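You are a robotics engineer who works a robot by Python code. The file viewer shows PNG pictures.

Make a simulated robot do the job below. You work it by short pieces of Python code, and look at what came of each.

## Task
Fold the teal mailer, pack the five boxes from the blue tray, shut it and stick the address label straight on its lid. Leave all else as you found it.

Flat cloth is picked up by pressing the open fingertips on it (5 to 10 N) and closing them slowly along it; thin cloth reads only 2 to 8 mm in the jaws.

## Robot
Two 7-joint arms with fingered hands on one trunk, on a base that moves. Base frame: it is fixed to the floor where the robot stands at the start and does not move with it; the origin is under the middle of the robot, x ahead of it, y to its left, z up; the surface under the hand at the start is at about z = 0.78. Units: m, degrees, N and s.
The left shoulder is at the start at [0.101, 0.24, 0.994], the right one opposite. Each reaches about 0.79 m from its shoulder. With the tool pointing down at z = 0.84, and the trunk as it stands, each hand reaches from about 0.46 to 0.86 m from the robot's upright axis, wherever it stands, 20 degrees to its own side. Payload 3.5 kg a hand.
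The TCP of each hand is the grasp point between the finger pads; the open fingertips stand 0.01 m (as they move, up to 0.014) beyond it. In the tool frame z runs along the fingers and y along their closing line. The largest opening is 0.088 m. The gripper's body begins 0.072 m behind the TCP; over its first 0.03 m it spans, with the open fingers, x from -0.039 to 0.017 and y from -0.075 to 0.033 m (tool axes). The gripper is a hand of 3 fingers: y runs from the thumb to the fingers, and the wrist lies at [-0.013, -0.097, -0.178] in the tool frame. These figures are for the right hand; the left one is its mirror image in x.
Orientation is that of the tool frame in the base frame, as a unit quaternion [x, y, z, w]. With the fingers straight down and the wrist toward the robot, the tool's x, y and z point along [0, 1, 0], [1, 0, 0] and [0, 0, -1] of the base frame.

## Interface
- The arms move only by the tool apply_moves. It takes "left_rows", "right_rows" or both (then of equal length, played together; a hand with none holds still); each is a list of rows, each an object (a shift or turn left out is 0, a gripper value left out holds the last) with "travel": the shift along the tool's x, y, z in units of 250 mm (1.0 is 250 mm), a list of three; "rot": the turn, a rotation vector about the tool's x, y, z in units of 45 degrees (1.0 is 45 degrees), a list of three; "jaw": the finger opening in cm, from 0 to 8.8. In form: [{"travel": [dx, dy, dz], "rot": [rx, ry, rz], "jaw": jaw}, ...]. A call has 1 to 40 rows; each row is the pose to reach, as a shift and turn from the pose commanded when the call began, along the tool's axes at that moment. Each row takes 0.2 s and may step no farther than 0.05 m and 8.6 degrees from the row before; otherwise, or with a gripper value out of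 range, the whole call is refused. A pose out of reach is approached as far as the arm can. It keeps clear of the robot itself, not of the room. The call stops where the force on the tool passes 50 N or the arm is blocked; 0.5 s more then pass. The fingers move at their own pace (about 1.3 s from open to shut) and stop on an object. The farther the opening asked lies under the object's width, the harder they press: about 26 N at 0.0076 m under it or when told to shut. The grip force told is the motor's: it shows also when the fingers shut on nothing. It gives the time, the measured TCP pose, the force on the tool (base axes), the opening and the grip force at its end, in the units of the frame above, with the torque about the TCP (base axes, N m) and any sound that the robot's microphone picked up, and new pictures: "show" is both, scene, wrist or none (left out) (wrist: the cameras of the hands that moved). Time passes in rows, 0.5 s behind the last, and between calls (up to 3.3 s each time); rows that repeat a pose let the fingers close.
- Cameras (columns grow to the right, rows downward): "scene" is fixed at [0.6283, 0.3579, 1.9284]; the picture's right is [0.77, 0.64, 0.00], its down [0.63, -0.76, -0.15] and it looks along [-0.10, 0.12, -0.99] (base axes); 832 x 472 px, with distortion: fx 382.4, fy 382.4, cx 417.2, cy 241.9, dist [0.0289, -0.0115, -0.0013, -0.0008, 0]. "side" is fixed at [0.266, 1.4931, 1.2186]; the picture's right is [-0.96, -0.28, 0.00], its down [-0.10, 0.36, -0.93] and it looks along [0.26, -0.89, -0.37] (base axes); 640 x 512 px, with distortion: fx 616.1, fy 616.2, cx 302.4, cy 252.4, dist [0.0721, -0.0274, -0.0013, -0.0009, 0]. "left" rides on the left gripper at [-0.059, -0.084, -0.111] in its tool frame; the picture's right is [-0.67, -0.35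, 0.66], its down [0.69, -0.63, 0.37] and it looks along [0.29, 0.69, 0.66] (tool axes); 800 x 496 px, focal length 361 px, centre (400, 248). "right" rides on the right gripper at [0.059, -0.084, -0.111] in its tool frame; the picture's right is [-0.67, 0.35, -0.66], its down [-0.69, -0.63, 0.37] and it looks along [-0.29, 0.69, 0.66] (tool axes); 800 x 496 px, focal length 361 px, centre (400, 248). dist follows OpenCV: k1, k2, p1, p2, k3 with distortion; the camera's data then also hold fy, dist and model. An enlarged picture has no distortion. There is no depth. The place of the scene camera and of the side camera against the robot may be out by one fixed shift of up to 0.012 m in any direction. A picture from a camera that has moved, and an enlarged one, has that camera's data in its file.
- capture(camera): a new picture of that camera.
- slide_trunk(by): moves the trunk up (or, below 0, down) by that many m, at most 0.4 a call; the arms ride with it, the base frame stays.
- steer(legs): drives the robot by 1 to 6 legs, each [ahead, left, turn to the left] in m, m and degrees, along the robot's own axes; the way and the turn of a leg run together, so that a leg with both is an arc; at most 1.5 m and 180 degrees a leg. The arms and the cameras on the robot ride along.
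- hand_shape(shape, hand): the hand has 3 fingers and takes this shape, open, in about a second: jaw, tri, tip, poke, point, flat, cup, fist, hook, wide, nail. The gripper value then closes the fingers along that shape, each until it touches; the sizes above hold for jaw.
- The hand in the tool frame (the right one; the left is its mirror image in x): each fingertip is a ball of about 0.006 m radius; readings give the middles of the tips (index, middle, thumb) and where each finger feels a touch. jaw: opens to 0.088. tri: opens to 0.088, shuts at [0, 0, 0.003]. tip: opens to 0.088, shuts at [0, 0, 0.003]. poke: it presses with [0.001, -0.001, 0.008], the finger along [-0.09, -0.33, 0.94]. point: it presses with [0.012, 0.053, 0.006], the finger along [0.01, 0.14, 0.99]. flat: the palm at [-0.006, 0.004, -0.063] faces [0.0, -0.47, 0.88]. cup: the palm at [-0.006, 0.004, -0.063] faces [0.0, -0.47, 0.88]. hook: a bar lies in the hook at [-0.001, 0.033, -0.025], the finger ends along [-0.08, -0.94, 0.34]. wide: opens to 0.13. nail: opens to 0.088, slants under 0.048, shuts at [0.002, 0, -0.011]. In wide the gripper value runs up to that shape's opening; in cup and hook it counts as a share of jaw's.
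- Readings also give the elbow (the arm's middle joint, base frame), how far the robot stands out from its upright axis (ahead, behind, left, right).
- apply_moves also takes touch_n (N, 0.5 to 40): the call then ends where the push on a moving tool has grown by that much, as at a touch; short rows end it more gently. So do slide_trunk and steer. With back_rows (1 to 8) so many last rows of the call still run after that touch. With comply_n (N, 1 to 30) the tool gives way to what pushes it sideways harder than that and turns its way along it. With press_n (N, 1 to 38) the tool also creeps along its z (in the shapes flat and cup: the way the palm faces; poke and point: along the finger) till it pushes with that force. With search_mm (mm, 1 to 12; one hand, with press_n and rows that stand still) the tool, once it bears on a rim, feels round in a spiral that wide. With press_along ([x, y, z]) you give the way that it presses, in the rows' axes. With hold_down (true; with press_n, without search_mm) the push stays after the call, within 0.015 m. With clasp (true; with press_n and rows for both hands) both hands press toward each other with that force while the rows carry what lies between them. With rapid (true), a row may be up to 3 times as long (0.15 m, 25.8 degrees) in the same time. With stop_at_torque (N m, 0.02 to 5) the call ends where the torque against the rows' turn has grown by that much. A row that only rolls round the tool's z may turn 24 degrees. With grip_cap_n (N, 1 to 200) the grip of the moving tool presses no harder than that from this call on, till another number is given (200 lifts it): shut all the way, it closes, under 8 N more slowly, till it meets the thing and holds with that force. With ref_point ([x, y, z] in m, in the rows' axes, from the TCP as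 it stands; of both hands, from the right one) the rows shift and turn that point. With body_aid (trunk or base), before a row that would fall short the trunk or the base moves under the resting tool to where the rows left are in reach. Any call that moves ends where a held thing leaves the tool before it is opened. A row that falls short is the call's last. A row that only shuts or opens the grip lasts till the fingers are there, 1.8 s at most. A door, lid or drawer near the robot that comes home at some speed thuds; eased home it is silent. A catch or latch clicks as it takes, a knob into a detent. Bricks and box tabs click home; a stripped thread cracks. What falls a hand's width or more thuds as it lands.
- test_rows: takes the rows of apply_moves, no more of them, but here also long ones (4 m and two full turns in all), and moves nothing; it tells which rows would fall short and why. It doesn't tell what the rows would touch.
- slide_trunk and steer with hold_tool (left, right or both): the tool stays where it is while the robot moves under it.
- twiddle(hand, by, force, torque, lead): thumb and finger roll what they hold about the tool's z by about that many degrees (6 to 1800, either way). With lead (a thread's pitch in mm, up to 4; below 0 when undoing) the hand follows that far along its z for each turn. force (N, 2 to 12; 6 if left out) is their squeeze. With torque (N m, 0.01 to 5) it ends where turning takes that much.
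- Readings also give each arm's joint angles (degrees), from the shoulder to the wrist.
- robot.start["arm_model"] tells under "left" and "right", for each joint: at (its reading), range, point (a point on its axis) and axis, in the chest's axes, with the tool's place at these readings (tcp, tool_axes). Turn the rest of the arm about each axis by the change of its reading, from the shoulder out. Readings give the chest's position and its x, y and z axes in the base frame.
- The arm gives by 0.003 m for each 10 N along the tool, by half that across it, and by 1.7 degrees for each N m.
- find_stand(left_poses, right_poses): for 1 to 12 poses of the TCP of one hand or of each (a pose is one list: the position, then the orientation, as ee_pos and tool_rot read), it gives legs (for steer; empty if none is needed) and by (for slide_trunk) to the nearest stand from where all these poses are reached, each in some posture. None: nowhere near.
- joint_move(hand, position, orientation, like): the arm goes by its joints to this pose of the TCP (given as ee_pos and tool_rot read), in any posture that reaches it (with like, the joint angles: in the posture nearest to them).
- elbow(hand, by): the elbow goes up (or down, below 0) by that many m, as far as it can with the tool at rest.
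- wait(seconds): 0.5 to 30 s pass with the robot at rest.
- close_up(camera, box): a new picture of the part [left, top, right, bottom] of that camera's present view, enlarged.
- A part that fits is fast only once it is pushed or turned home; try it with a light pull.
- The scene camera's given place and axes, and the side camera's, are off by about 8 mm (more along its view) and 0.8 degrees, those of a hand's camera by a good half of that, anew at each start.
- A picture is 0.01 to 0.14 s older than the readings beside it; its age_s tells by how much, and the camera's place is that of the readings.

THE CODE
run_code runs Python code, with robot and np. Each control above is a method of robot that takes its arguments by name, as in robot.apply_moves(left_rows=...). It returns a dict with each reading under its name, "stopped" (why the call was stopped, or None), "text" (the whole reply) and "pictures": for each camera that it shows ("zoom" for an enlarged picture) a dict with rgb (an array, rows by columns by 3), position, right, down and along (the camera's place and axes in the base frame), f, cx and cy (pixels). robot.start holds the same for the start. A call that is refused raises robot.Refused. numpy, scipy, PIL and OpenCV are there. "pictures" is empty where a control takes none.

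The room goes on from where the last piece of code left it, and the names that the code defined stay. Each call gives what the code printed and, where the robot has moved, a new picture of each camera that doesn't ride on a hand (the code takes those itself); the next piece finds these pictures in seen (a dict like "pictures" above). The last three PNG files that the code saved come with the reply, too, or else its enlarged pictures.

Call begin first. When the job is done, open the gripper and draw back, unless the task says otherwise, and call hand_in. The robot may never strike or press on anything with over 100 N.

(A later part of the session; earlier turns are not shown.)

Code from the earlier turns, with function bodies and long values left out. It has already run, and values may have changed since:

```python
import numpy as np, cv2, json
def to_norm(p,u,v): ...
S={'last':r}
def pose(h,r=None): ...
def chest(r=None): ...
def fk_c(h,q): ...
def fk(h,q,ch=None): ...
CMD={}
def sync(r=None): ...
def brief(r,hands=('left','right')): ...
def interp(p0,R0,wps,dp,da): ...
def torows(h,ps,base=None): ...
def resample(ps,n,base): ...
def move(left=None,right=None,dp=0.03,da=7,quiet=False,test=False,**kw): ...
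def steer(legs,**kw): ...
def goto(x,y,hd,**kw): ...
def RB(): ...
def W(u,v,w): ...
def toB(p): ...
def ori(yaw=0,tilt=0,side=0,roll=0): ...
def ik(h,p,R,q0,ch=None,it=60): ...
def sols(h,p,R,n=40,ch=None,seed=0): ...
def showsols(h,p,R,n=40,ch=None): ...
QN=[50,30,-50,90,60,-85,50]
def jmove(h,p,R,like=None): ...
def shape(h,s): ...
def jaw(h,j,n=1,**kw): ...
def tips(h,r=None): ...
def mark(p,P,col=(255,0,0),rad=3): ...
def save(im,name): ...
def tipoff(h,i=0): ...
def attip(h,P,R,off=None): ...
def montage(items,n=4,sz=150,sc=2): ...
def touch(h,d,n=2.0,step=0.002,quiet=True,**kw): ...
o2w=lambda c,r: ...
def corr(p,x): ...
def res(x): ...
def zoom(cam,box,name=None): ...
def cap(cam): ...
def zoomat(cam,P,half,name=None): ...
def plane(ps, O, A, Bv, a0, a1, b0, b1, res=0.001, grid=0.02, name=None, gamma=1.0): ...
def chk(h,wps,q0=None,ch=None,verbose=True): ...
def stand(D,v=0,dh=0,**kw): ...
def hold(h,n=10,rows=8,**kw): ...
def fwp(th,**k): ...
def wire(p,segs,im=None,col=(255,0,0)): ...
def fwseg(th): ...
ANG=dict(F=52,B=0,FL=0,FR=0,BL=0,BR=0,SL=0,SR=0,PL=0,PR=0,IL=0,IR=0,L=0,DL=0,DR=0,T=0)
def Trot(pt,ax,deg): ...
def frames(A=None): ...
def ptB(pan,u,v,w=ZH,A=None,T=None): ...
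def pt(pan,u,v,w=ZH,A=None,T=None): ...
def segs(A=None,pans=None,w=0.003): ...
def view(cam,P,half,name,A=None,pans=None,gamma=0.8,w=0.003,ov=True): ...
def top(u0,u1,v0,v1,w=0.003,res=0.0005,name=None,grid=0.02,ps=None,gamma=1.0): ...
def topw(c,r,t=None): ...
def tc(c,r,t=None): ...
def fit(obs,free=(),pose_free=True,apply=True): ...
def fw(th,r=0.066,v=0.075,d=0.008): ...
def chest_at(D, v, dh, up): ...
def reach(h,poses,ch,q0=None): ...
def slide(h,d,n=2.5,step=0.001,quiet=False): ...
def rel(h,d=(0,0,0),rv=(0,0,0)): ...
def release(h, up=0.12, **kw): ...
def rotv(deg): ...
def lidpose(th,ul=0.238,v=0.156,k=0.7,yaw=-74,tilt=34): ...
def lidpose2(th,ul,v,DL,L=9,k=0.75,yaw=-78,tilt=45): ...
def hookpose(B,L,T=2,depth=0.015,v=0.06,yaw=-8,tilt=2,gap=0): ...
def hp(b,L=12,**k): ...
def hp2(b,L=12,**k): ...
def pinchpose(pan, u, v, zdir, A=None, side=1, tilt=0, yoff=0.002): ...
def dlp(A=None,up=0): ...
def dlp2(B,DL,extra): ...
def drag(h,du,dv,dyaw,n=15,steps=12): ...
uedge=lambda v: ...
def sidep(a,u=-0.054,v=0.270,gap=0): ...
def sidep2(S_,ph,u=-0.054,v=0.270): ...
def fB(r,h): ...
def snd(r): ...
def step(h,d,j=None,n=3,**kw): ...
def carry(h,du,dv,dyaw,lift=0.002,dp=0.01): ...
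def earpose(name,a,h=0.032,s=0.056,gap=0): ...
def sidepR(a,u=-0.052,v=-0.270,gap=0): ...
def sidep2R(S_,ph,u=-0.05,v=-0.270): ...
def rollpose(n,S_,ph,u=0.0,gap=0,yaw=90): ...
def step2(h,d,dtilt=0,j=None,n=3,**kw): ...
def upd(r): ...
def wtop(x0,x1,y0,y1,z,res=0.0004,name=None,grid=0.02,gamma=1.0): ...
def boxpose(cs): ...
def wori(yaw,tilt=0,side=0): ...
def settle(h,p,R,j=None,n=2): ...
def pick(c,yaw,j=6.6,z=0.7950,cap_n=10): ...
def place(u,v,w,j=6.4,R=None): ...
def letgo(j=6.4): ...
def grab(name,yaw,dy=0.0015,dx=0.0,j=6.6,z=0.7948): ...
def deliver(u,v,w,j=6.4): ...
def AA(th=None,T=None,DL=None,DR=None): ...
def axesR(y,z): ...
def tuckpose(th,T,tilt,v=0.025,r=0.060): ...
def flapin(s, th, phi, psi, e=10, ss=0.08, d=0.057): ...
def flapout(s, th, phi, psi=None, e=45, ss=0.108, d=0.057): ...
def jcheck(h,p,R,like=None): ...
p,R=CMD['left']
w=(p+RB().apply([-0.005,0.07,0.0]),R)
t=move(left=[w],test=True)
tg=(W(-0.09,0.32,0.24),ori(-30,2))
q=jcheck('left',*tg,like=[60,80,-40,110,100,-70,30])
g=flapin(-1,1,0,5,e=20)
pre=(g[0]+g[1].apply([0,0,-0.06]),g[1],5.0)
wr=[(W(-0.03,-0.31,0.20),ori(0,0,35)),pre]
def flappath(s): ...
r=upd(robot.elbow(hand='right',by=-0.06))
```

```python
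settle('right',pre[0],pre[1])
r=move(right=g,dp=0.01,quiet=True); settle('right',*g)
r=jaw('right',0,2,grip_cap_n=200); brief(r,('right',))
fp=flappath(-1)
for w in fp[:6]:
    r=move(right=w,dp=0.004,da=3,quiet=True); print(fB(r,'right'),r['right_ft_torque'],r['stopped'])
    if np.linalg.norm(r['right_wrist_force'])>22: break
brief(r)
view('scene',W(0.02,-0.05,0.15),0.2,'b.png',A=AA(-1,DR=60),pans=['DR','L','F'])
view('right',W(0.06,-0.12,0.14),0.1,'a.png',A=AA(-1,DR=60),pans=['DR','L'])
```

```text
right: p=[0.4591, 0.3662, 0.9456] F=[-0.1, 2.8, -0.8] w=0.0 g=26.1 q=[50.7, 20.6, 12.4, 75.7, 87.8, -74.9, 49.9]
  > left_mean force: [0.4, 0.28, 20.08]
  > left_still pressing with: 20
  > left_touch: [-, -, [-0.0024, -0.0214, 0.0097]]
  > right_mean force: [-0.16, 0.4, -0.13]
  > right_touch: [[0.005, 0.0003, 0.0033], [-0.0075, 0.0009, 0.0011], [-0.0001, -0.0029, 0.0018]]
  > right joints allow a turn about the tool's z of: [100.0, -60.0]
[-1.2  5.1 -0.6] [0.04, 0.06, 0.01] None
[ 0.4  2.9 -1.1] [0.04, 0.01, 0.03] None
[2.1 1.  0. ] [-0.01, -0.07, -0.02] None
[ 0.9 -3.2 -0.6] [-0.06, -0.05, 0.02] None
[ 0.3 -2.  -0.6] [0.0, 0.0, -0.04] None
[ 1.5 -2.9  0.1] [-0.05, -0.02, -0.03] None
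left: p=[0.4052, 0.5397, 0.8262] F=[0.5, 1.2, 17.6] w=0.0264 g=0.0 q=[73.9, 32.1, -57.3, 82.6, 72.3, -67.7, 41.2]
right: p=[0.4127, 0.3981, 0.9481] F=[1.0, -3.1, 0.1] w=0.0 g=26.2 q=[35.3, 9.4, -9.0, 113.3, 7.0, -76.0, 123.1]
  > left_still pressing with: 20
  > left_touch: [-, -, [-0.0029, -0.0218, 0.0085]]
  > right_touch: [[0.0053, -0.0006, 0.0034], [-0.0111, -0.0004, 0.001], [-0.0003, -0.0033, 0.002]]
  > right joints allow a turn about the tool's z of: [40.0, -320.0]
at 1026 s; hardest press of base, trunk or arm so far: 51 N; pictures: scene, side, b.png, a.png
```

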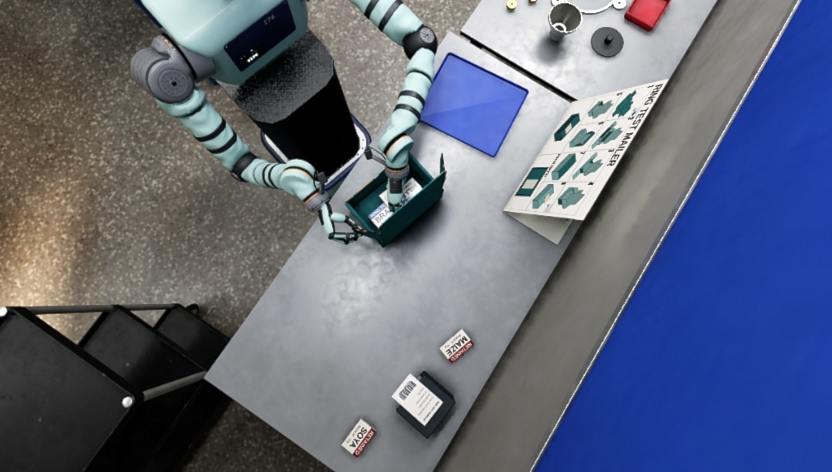

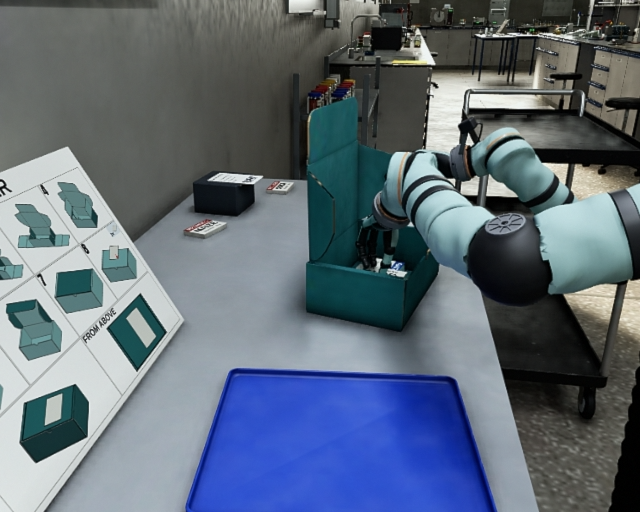

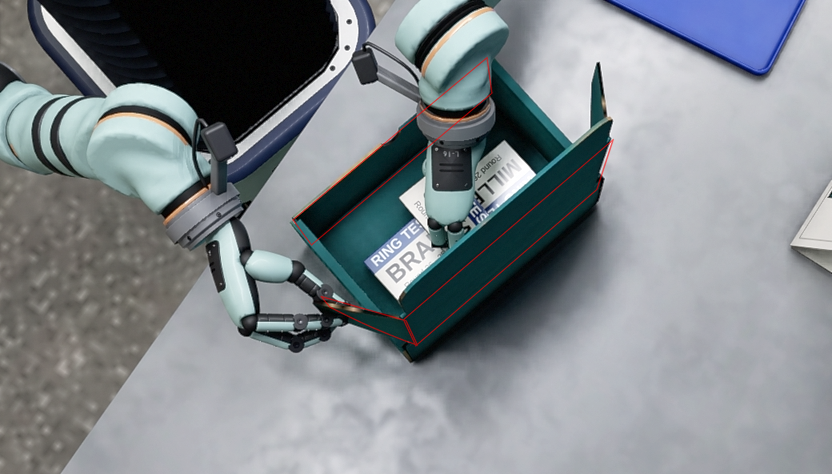

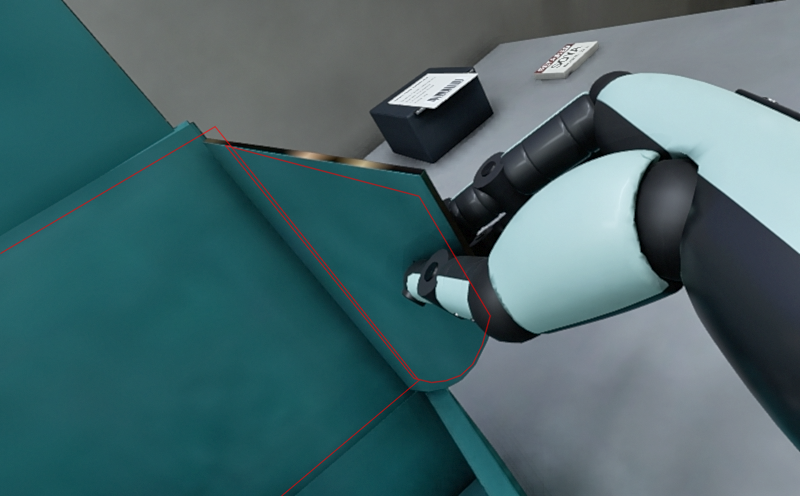

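```python
t=move(right=fp[6:],test=True)
if 'every row' in t['text']:
    for w in fp[6:]:
        r=move(right=w,dp=0.004,da=3,quiet=True); print(fB(r,'right'),r['right_ft_torque'],r['stopped'])
        if np.linalg.norm(r['right_wrist_force'])>15: break
    view('scene',W(0.02,-0.05,0.15),0.2,'c.png',A=AA(-1,DR=89),pans=['DR','L','F'])
    for w in (flapin(-1,-1,78,62,20),flapin(-1,-1,66,56,20),flapin(-1,0,56,52,20)):
        r=move(right=w,dp=0.004,da=3,quiet=True); print(fB(r,'right'),r['right_ft_torque'])
    r=jaw('right',4.5,2)
    p,R=CMD['right']
    r=move(right=[(p+R.apply([0,0,-0.06]),R),(W(-0.06,-0.25,0.21),ori(30,20,20))],dp=0.015)
    release('left',0.10)
    r=move(left=[(W(-0.14,0.10,0.19),ori(-30,2)),(W(-0.14,0.22,0.20),ori(-20,2))])
    top(-0.12,0.16,-0.2,0.2,0.085,0.0005,'a.png')
    ANG['DR']=54
    view('side',W(0.02,0,0.15),0.22,'b.png')
```

```text
every row is in reach
right fingertips at the last pose, as now bent (base frame): [[0.417, 0.427, 0.953], [0.41, 0.425, 0.938], [0.412, 0.435, 0.948]]
[-1.  -4.6  0.7] [0.0, 0.0, -0.09] None
!! off right [-0.0021 -0.0048  0.0035] 0.7
[-2.  -6.8  0.6] [-0.08, 0.08, -0.19] None
[-0.7 -3.2  1.5] [0.01, -0.03, -0.1]
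[-1.8 -1.7  0.3] [0.05, 0.01, -0.02]
[-1.2 -1.1  1.4] [0.04, -0.01, -0.03]
right: p=[0.3059, 0.3035, 0.9915] F=[0.7, -0.2, 0.1] w=0.0436 g=0.1 q=[42.4, 80.8, -19.7, 108.2, 118.1, -50.2, 14.3]
  > left_still pressing with: 20
  > left_touch: [-, -, [-0.0032, -0.0224, 0.009]]
  > right joints allow a turn about the tool's z of: [110.0, -70.0]
!! off left [ 0.0006  0.0014 -0.0093] 0.3
left: p=[0.2973, 0.7807, 0.9784] F=[0.3, 0.4, -0.4] w=0.0244 g=0.1 q=[67.7, 88.6, -41.9, 133.7, 95.1, -77.4, 70.6]
  > left joints allow a turn about the tool's z of: [100.0, -60.0]
at 1044 s; hardest press of base, trunk or arm so far: 51 N; pictures: scene, side, c.png, a.png, b.png
```

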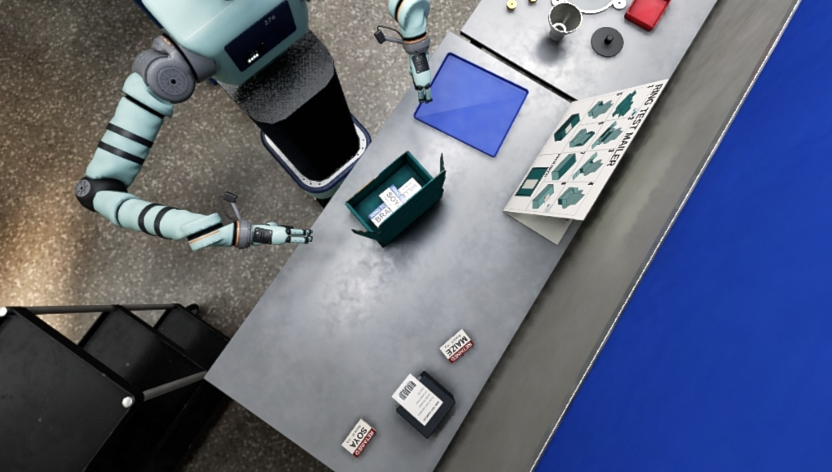

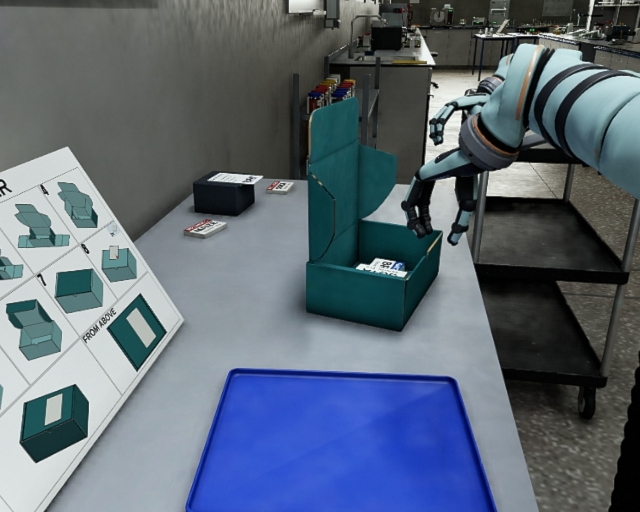

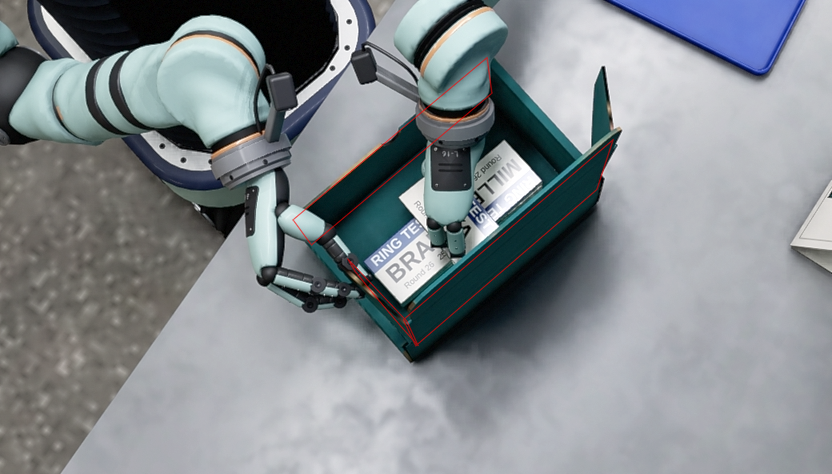

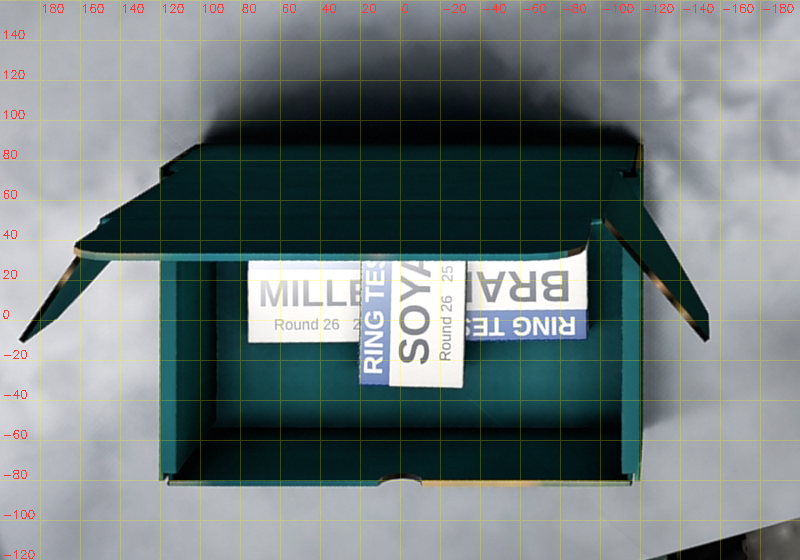

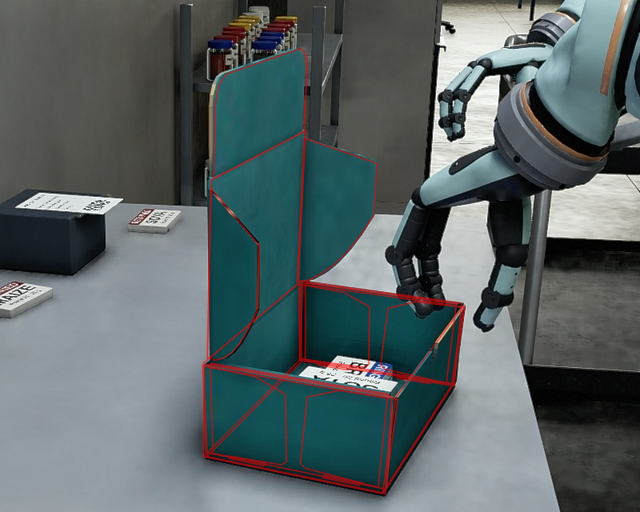

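```python
fit([(tc(167,481),'F',(-159.5,116,3)),(tc(631,481),'F',(-159.5,-116,3)),(tc(160,476),'SL',(-78,202.5,0)),(tc(641,476),'SR',(-78,-202.5,0)),(tc(22,342),'DL',(277,181,3)),(tc(706,341),'DR',(277,-181,3)),(tc(100,219),'L',(310,108,3)),(tc(603,217),'L',(310,-108,3))],free=['L','DL','DR','F'])
Rh=axesR([0,1,0],[np.sin(np.radians(25)),0,-np.cos(np.radians(25))])
ph=W(-0.035,-0.1145,0.068)
wr=[(W(-0.09,-0.17,0.17),Rh,3.6),(ph+Rh.apply([0,0,-0.06]),Rh)]
move(right=wr+[(ph,Rh)],test=True)
th0=ANG['B']+ANG['L']-90
g=tuckpose(th0,0,12,v=0.01)
wl=[(W(-0.08,0.12,0.33),ori(0,12),4.5),(W(0.0,0.01,0.36),ori(0,12)),(g[0]+g[1].apply([0,0,-0.05]),g[1])]
tp=[tuckpose(th,T,ti,v=0.01) for th,T,ti in ((th0,0,20),(6,6,28),(5,20,36),(3,35,44),(1,50,52),(0,65,60),(0,80,67),(0,92,73),(0,104,80))]
move(left=wl+[g]+tp,test=True); chk('left',wl+[g]+tp)
```

```text
shift [-0.8  0.1 -0. ] hd -8.66 {'L': np.float64(2.8), 'DL': np.float64(53.5), 'DR': np.float64(52.6), 'F': np.float64(86.9)} res [-0.5  0.5 -0.4  0.3 -0.1 -0.9 -0.6 -0.7  0.3  2.6  2.7  0.7 -0.4 -0.8
 -1.  -1.7]
every row is in reach
right fingertips at the last pose, as now bent (base frame): [[0.352, 0.462, 0.845], [0.365, 0.46, 0.851], [0.347, 0.405, 0.848]]
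every row is in reach
left fingertips at the last pose, as now bent (base frame): [[0.431, 0.543, 1.017], [0.433, 0.557, 1.017], [0.425, 0.549, 0.981]]
   left [104, 64, -56, 119, 102, -114, 113] elbow [-0.27  0.4   0.41] err 0
   left [112, 39, -59, 87, 94, -113, 104] elbow [-0.22  0.28  0.41] err 0
   left [110, 31, -57, 68, 83, -101, 87] elbow [-0.21  0.24  0.4 ] err 0
   left [105, 31, -59, 69, 78, -97, 88] elbow [-0.21  0.25  0.37] err 0
   left [103, 34, -61, 78, 69, -94, 93] elbow [-0.21  0.27  0.36] err 0
   left [100, 37, -63, 92, 62, -98, 105] elbow [-0.21  0.29  0.35] err 0
   left [98, 39, -65, 99, 53, -100, 112] elbow [-0.21  0.3   0.34] err 0
   left [95, 39, -68, 104, 42, -102, 118] elbow [-0.22  0.3   0.33] err 0
   left [92, 39, -72, 107, 31, -104, 123] elbow [-0.22  0.31  0.31] err 0
   left [89, 38, -76, 107, 20, -107, 128] elbow [-0.22  0.31  0.29] err 0
   left [87, 36, -79, 106, 10, -109, 133] elbow [-0.22  0.3   0.27] err 0
   left [85, 35, -83, 103, 2, -111, 138] elbow [-0.22  0.3   0.26] err 0
   left [82, 32, -86, 98, -7, -113, 143] elbow [-0.22  0.29  0.24] err 0
left margin 12 err 0
at 1044 s; hardest press of base, trunk or arm so far: 51 N; pictures: scene, side
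```

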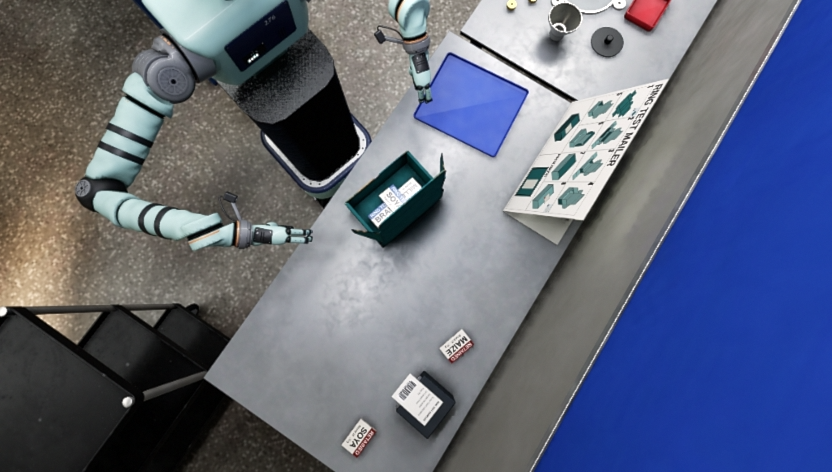

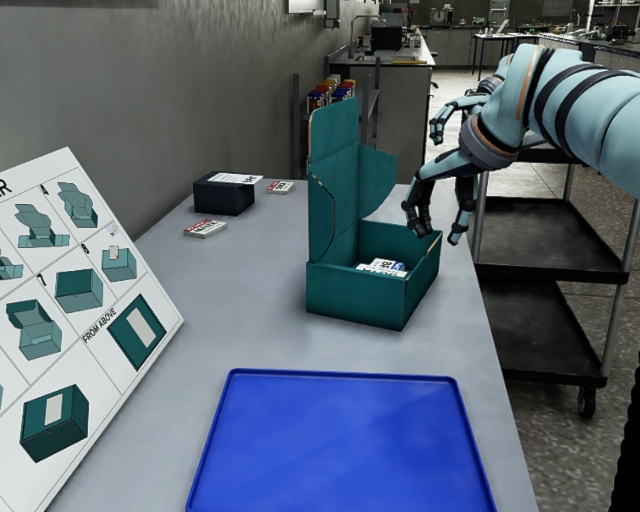

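```python
r=move(right=wr,quiet=True); settle('right',wr[1][0],Rh)
r=move(right=(ph,Rh),dp=0.005,touch_n=3); settle('right',ph,Rh)
r=jaw('right',0,2); brief(r,('right',))
r=hold('right',10,press_along=[float(x) for x in Rh.inv().apply([0,0,-1])])
r=move(left=wl,quiet=True); settle('left',wl[2][0],wl[2][1])
r=move(left=g,dp=0.01,quiet=True); settle('left',*g); brief(S['last'])
view('side',W(0.02,0,0.2),0.22,'a.png',pans=['T','L','F','SL'])
view('scene',W(0.02,0,0.15),0.22,'b.png',pans=['T','L','F','SL'])
```

```text
right: p=[0.3521, 0.435, 0.8489] F=[0.1, 0.6, -0.6] w=0.0342 g=0.1 q=[57.0, 49.8, -40.0, 101.1, 92.8, -68.7, -29.1]
  > right joints allow a turn about the tool's z of: [140.0, -220.0]
right: p=[0.3503, 0.4343, 0.8469] F=[0.9, -0.4, 0.4] w=0.0027 g=25.2 q=[56.6, 49.9, -40.0, 101.6, 92.2, -68.5, -28.9]
  > left_mean force: [0.1, 0.01, 0.02]
  > right_mean force: [0.08, 0.17, 0.23]
  > right_touch: [[0.0056, 0.004, 0.0037], [-0.0083, 0.0043, 0.0028], [0.0002, -0.006, 0.0017]]
  > right joints allow a turn about the tool's z of: [140.0, -220.0]
right: p=[0.3516, 0.4358, 0.8444] F=[0.5, -1.1, 10.6] w=0.0026 g=25.4 q=[56.4, 49.7, -40.0, 101.4, 91.9, -68.1, -29.4]
  > left_mean force: [0.15, 0.0, 0.07]
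  > right_mean force: [0.26, -0.68, 8.52]
  > right_still pressing with: 10
  > right_touch: [[0.0055, 0.0043, 0.0035], [-0.0079, 0.0037, 0.0029], [0.0001, -0.0054, 0.0019]]
  > right joints allow a turn about the tool's z of: [130.0, -220.0]
left: p=[0.4841, 0.5403, 1.0766] F=[-0.5, 0.5, 0.2] w=0.0439 g=0.1 q=[105.6, 31.1, -59.3, 70.3, 78.6, -97.8, 89.1]
right: p=[0.3517, 0.4353, 0.8443] F=[0.4, 1.0, 10.1] w=0.0025 g=25.7 q=[56.6, 50.0, -39.9, 101.9, 91.9, -68.2, -28.9]
  > right_still pressing with: 10
  > right_touch: [[0.0063, 0.0032, 0.0042], [-0.0093, 0.0041, 0.0025], [0.0013, -0.0055, 0.0015]]
  > left joints allow a turn about the tool's z of: [80.0, -60.0]
at 1064 s; hardest press of base, trunk or arm so far: 51 N; pictures: scene, side, a.png, b.png
```

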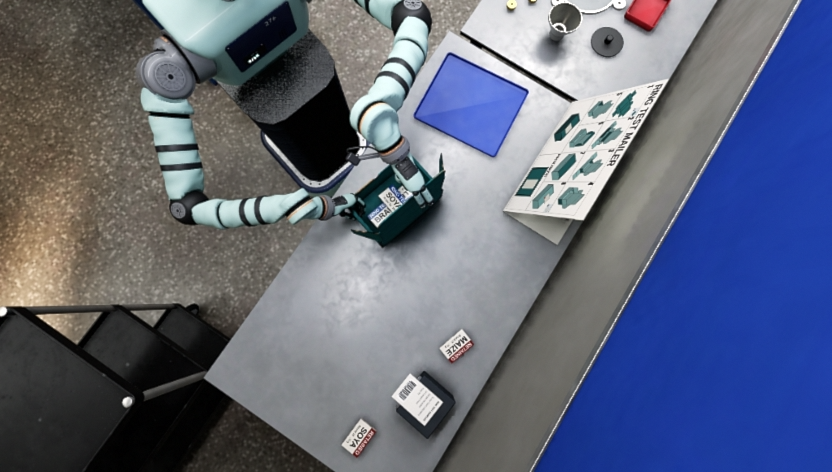

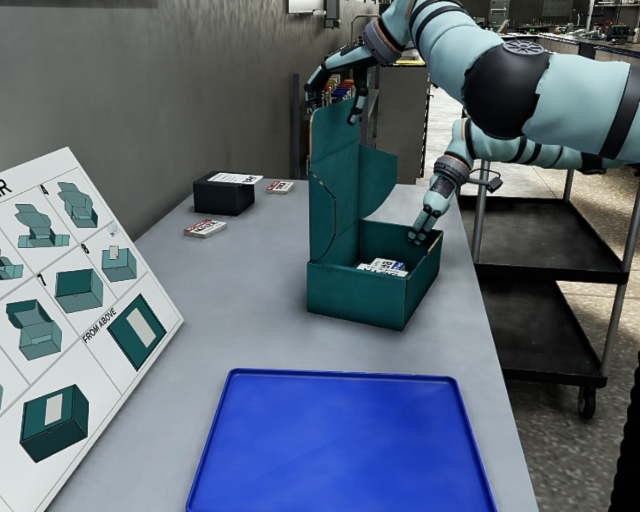

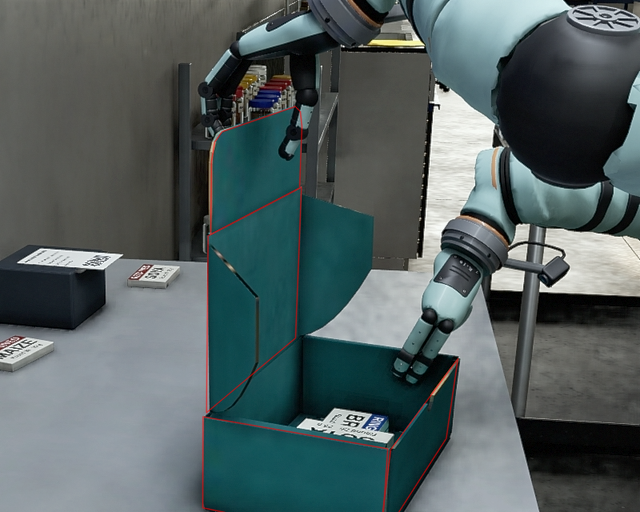

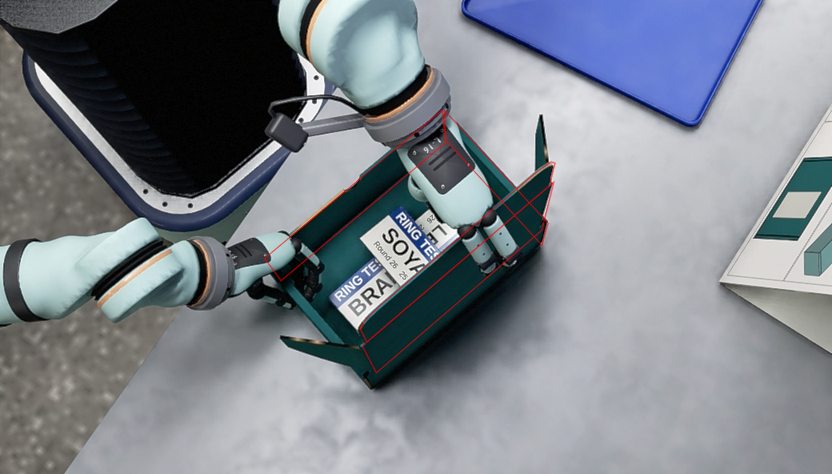

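```python
r=jaw('left',0,2); brief(r,('left',))
for i,w in enumerate(tp[:5]):
    r=move(left=w,dp=0.004,da=3,quiet=True); print(fB(r,'left'),r['left_ft_torque'],fB(r,'right'),r['stopped'])
    if i==2: view('side',W(0.02,0,0.2),0.2,'c.png',A=AA(5,20),pans=['T','L'])
    if np.linalg.norm(r['left_wrist_force'])>20: break
brief(r)
view('side',W(0.02,0,0.2),0.2,'a.png',A=AA(1,50),pans=['T','L','F','SL'])
view('scene',W(0.02,0,0.15),0.22,'b.png',A=AA(1,50),pans=['T','L','F','SL'])
```

```text
left: p=[0.4848, 0.54, 1.0755] F=[-0.7, -1.3, 0.3] w=0.0 g=26.0 q=[105.7, 31.0, -59.4, 70.1, 78.6, -97.8, 89.0]
  > left_mean force: [0.12, -0.14, -0.03]
  > left_touch: [[-0.005, 0.0012, 0.0029], [0.0077, 0.0009, 0.0035], [-0.0001, -0.0021, 0.0031]]
  > right_mean force: [-0.15, 0.45, 9.24]
  > right_still pressing with: 10
  > right_touch: [[0.0062, 0.0043, 0.0039], [-0.0098, 0.0041, 0.0022], [0.0003, -0.0057, 0.002]]
  > left joints allow a turn about the tool's z of: [80.0, -50.0]
[-0.8 -0.   0.3] [0.03, 0.09, 0.03] [-1.   0.5  8.7] None
[ 0.1  0.6 -0.6] [-0.01, 0.13, -0.04] [-1.7  0.1  9.5] None
[0.1 2.3 2.4] [0.01, 0.1, -0.01] [ 1.  -0.6  9.2] None
[-1.6  2.4  9.4] [0.01, 0.18, 0.0] [ 2.5 -0.  11.1] None
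!! off left [-0.0033 -0.0001  0.0073] 0.4
[-2.4  1.4 12.1] [0.04, -0.04, -0.04] [ 3.  -0.3 10. ] None
left: p=[0.432, 0.5475, 1.0615] F=[-2.2, 1.8, 12.1] w=0.0 g=25.6 q=[92.4, 38.4, -70.4, 107.1, 31.3, -105.4, 122.0]
right: p=[0.3514, 0.4347, 0.8449] F=[2.9, -0.7, 10.0] w=0.0027 g=25.5 q=[56.5, 49.5, -40.1, 101.0, 91.8, -68.0, -29.6]
  > left_touch: [[-0.0049, 0.0016, 0.0028], [0.0103, 0.002, 0.0034], [-0.0001, -0.0009, 0.0015]]
  > right_still pressing with: 10
  > right_touch: [[0.0064, 0.0045, 0.0037], [-0.0067, 0.0035, 0.0029], [0.0006, -0.0058, 0.002]]
  > left joints allow a turn about the tool's z of: [190.0, -80.0]
at 1073 s; hardest press of base, trunk or arm so far: 51 N; pictures: scene, side, c.png, a.png, b.png
```

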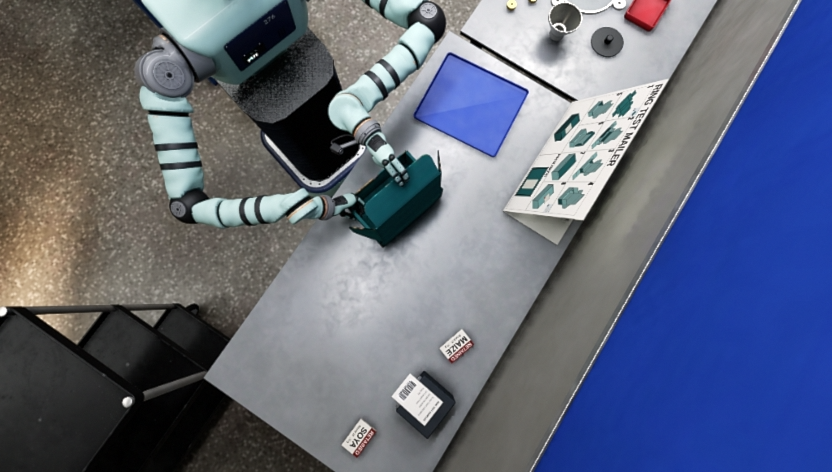

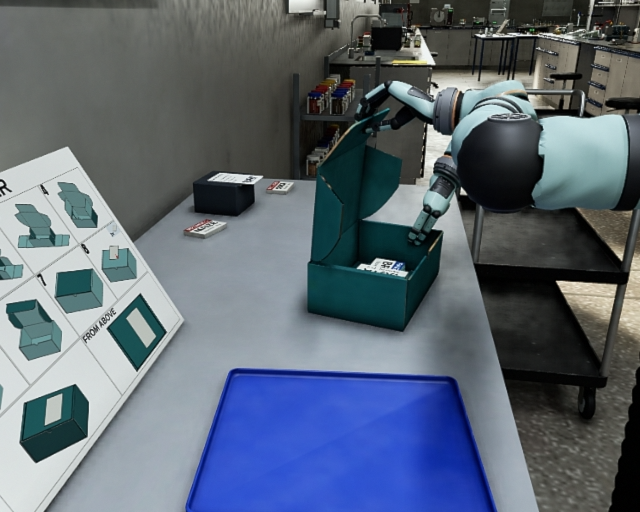

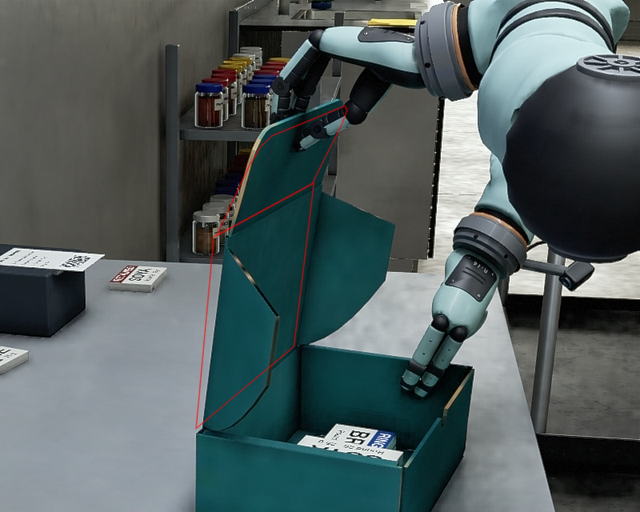

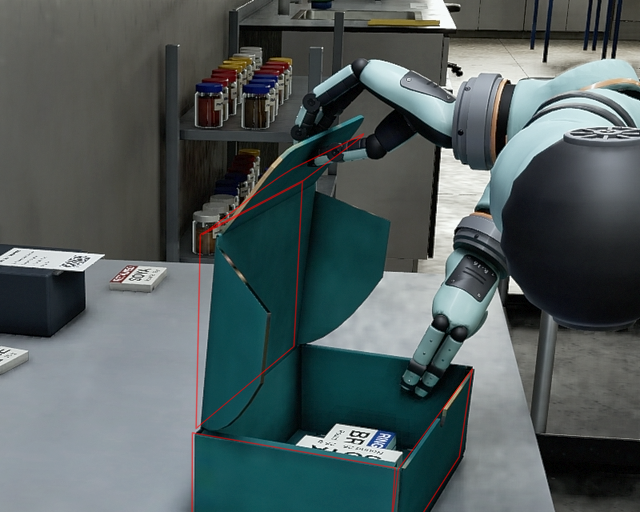

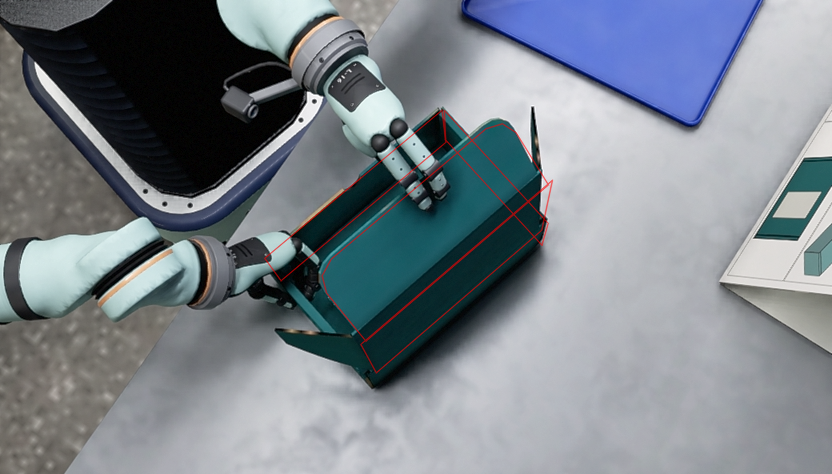

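```python
for i,w in enumerate(tp[5:7]):
    r=move(left=w,dp=0.004,da=3,quiet=True); print(fB(r,'left'),r['left_ft_torque'],fB(r,'right'),r['stopped'])
    if np.linalg.norm(r['left_wrist_force'])>20: break
brief(r); print(toB(pose('left')[0]),toB(tp[6][0]))
view('side',W(0.02,0,0.2),0.2,'a.png',A=AA(0,80),pans=['T','L','F','SL'])
view('scene',W(0.02,0,0.15),0.22,'b.png',A=AA(0,80),pans=['T','L','F','SL'])
```

```text
[-1.3  2.3  7.4] [0.04, -0.08, -0.02] [ 1.4  1.3 10.3] None
[-0.4  0.7  7.3] [0.04, -0.16, 0.03] [ 0.8 -0.1 10.5] None
left: p=[0.4243, 0.5498, 1.0308] F=[-0.3, 0.8, 7.3] w=0.0 g=26.0 q=[86.2, 36.2, -78.7, 106.6, 8.8, -109.0, 132.4]
right: p=[0.3508, 0.4347, 0.8453] F=[0.8, -0.2, 10.5] w=0.0016 g=25.1 q=[56.3, 49.6, -40.1, 101.2, 91.7, -67.9, -29.6]
  > left_touch: [[-0.0046, 0.0005, 0.0026], [0.011, -0.0001, 0.0047], [-0.0007, -0.0031, 0.0023]]
  > right_still pressing with: 10
  > right_touch: [[0.0048, 0.0043, 0.0033], [-0.009, 0.0039, 0.003], [-0.0004, -0.0058, 0.0027]]
  > left joints allow a turn about the tool's z of: [140.0, -80.0]
[0.01923842 0.01048519 0.2508    ] [0.02010348 0.01       0.24654138]
at 1075 s; hardest press of base, trunk or arm so far: 51 N; pictures: scene, side, a.png, b.png
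```

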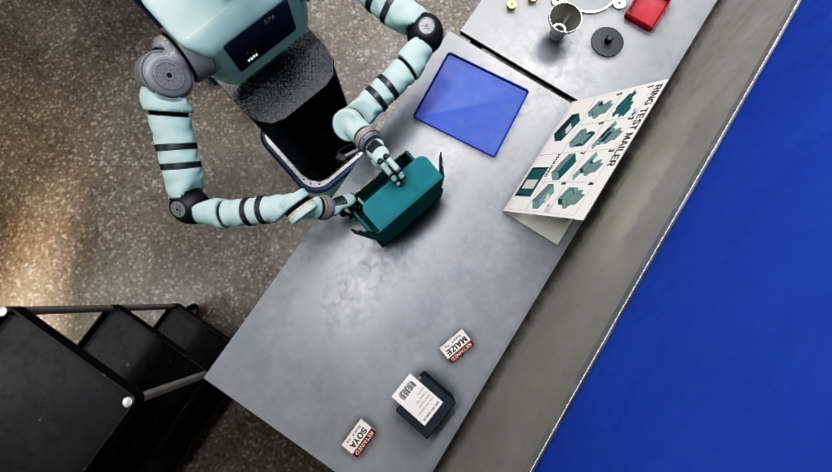

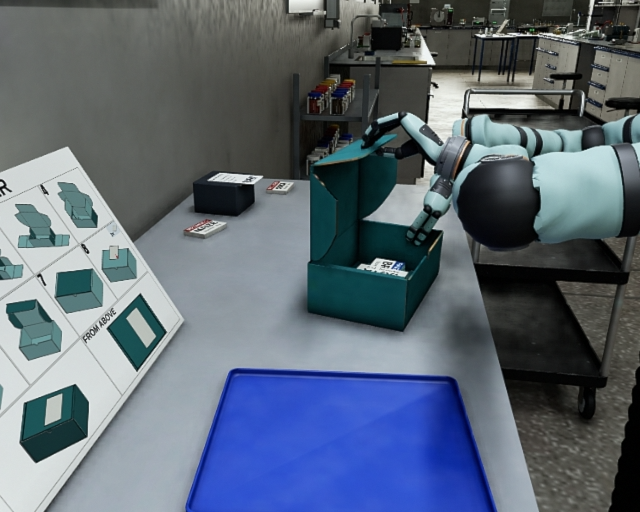

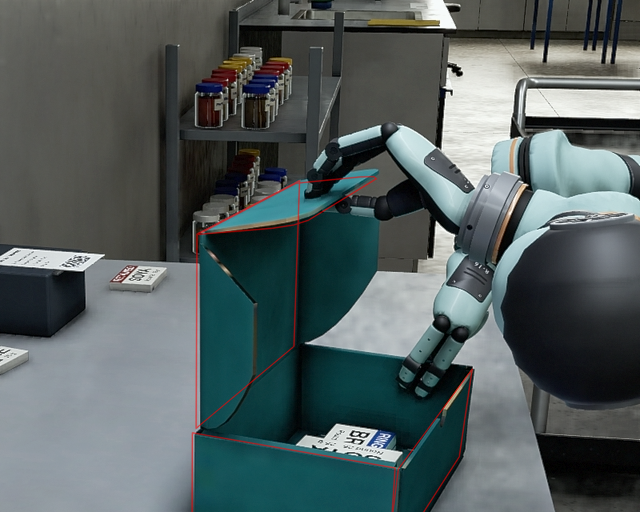

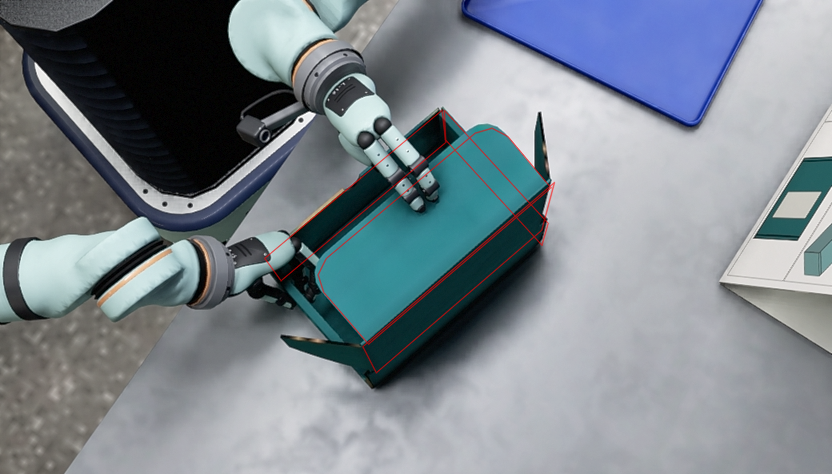

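```python
for w in (tuckpose(0,92,76,v=0.01),tuckpose(0,104,83,v=0.01)):
    r=move(left=w,dp=0.004,da=3,quiet=True); print(fB(r,'left'),r['left_ft_torque'],fB(r,'right'),r['stopped'])
    if np.linalg.norm(r['left_wrist_force'])>20: break
print(toB(pose('left')[0]),toB(w[0]))
view('side',W(0.02,0,0.2),0.2,'c.png',A=AA(0,100),pans=['T','L','F','SL'])
for w in (tuckpose(0,90,78,v=0.01),tuckpose(0,78,72,v=0.01),tuckpose(0,68,66,v=0.01)):
    r=move(left=w,dp=0.004,da=3,quiet=True); print(fB(r,'left'),r['left_ft_torque'],fB(r,'right'),r['stopped'])
r=jaw('left',4.0,2)
p,R=CMD['left']; r=move(left=(p+R.apply([0,0,-0.05]),R),dp=0.01)
view('side',W(0.02,0,0.2),0.2,'a.png',A=AA(0,66),pans=['T','L','F','SL'])
view('scene',W(0.02,0,0.15),0.22,'b.png',A=AA(0,66),pans=['T','L','F','SL'])
```

```text
[-1.7  1.5  6.4] [0.04, -0.23, -0.01] [ 1.4 -0.1 10.2] None
[-1.9  2.9  9.4] [0.05, -0.4, 0.05] [1.1 0.7 9.9] None
[0.01976284 0.01036274 0.2251    ] [0.02056125 0.01       0.2211415 ]
[-0.6  2.1  3.1] [0.0, -0.06, -0.02] [0.2 0.2 9.3] None
[-0.1  0.7  0.3] [0.03, -0.02, 0.01] [-0.7  1.1  8.9] None
[-1.7  1.4  1.5] [0.01, -0.02, -0.02] [-0.5  0.1 10.5] None
left: p=[0.3835, 0.5546, 1.058] F=[-0.8, -0.1, 0.5] w=0.039 g=0.0 q=[85.6, 36.7, -73.2, 116.6, 16.3, -118.6, 128.6]
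  > right_still pressing with: 10
  > right_touch: [[0.0043, 0.004, 0.0029], [-0.011, 0.0034, 0.0021], [-0.0004, -0.0056, 0.0017]]
  > left joints allow a turn about the tool's z of: [130.0, -80.0]
at 1085 s; hardest press of base, trunk or arm so far: 51 N; pictures: scene, side, c.png, a.png, b.png
```

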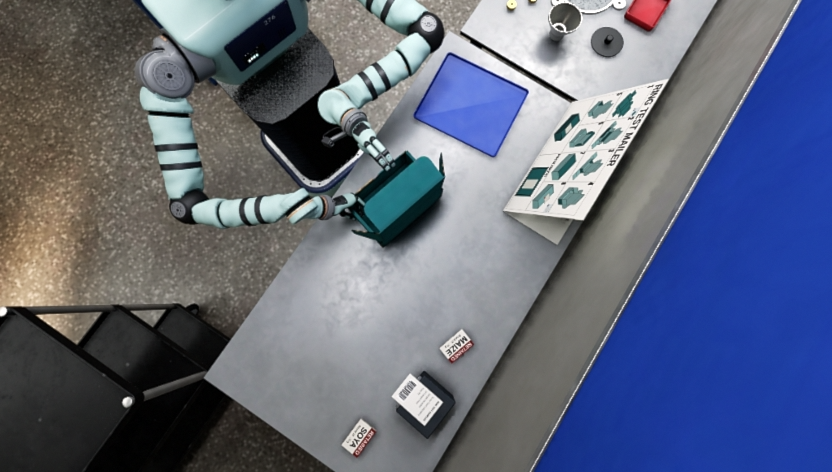

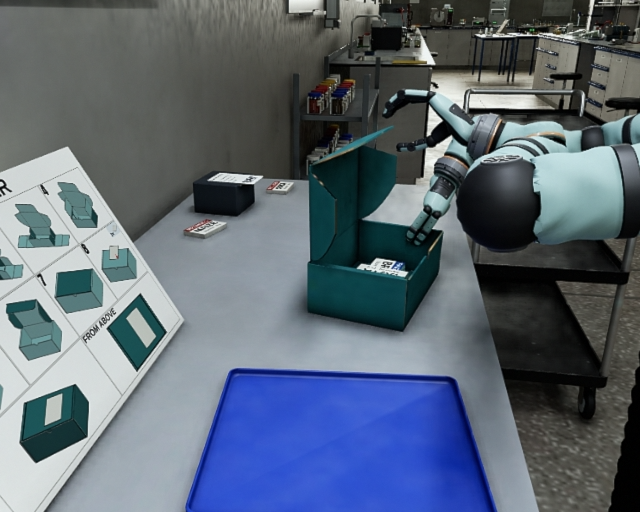

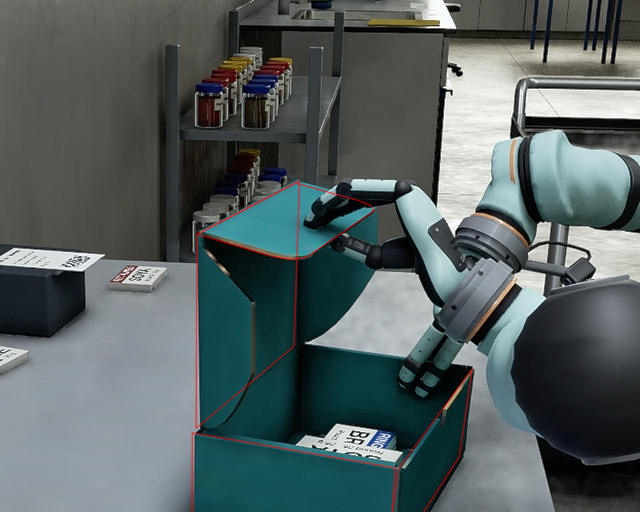

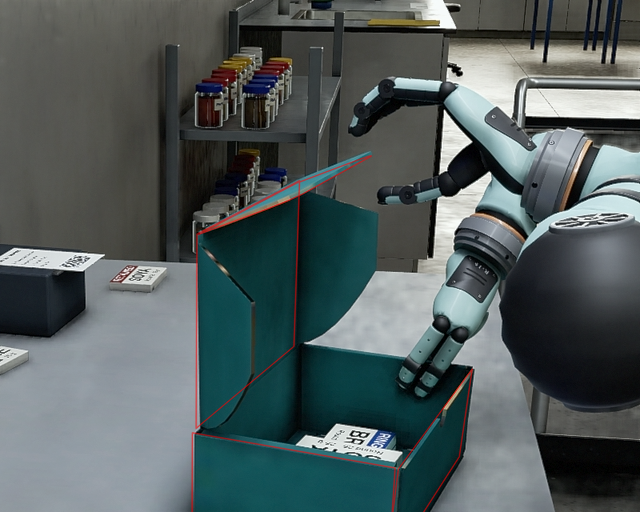

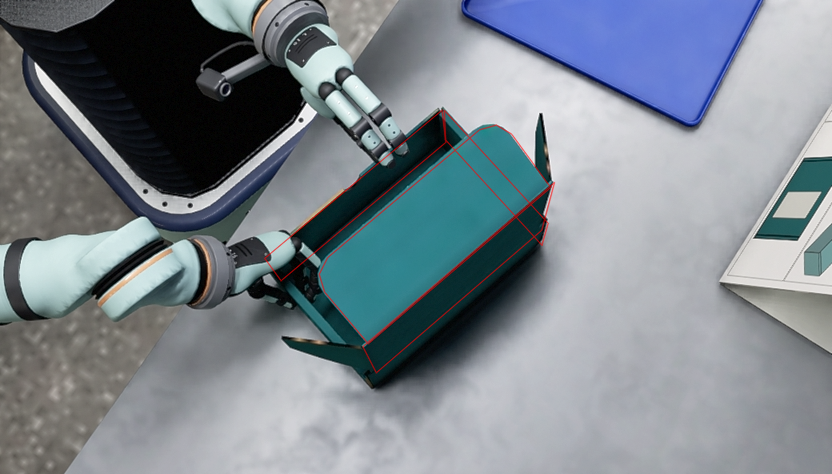

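```python
ANG['T']=66
CMD['right']=pose('right'); p,R=CMD['right']
r=move(right=(p+[0,0,0.002],R),quiet=True); r=jaw('right',3.4,2); CMD['right']=pose('right'); p,R=CMD['right']
r=move(right=[(p+R.apply([0,0,-0.06]),R),(W(-0.10,-0.20,0.19),R)],quiet=True,dp=0.015)
r=move(left=[(W(-0.09,0.08,0.29),ori(-15,50)),(W(-0.09,0.21,0.26),ori(-55,25))],quiet=True)
sync()
top(-0.12,0.16,-0.2,0.2,0.085,0.0005,'a.png')
view('side',W(0.02,0,0.15),0.22,'b.png')
def dbl(s):
    g=flapout(s,0,53,58,ss=0.104)
    pre=(g[0]+g[1].apply([0,0,-0.06]),g[1],4.0)
    P=[flapout(s,th,ph,ps,ss=0.104) for th,ph,ps in ((0,65,68),(0,80,80),(0,95,92),(8,95,92),(16,95,92),(24,94,92),(32,93,91),(40,92,90),(47,91,90))]
    return pre,g,P
for h,s in (('left',1),('right',-1)):
    pre,g,P=dbl(s); move(**{h:[pre,g]+P},test=True); chk(h,[pre,g]+P[2::3])
```

```text
every row is in reach
left fingertips at the last pose, as now bent (base frame): [[0.383, 0.628, 0.889], [0.382, 0.628, 0.903], [0.391, 0.68, 0.894]]
   left [63, 46, -12, 85, 130, -103, -67] elbow [-0.28  0.4   0.21] err 0
   left [65, 38, -13, 75, 123, -101, -75] elbow [-0.26  0.36  0.2 ] err 0
   left [59, 37, -20, 101, 80, -82, -32] elbow [-0.28  0.36  0.17] err 0
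   left [38, 32, -19, 118, 50, -60, -49] elbow [-0.36  0.37  0.09] err 0
   left [22, 31, -24, 115, 28, -20, -76] elbow [-0.44  0.37  0.05] err 0
left margin 25 err 0
every row is in reach
right fingertips at the last pose, as now bent (base frame): [[0.359, 0.465, 0.889], [0.359, 0.465, 0.904], [0.351, 0.419, 0.894]]
   right [66, 55, -24, 87, 134, -89, -74] elbow [-0.28 -0.43  0.25] err 0
   right [67, 47, -26, 77, 129, -88, -80] elbow [-0.26 -0.39  0.23] err 0
   right [66, 49, -36, 102, 81, -67, -28] elbow [-0.27 -0.4   0.23] err 0
   right [45, 47, -33, 120, 41, -51, -30] elbow [-0.33 -0.42  0.14] err 0
   right [26, 37, -30, 116, 3, -20, -46] elbow [-0.42 -0.4   0.07] err 0
right margin 24 err 0
at 1095 s; hardest press of base, trunk or arm so far: 51 N; pictures: scene, side, a.png, b.png
```

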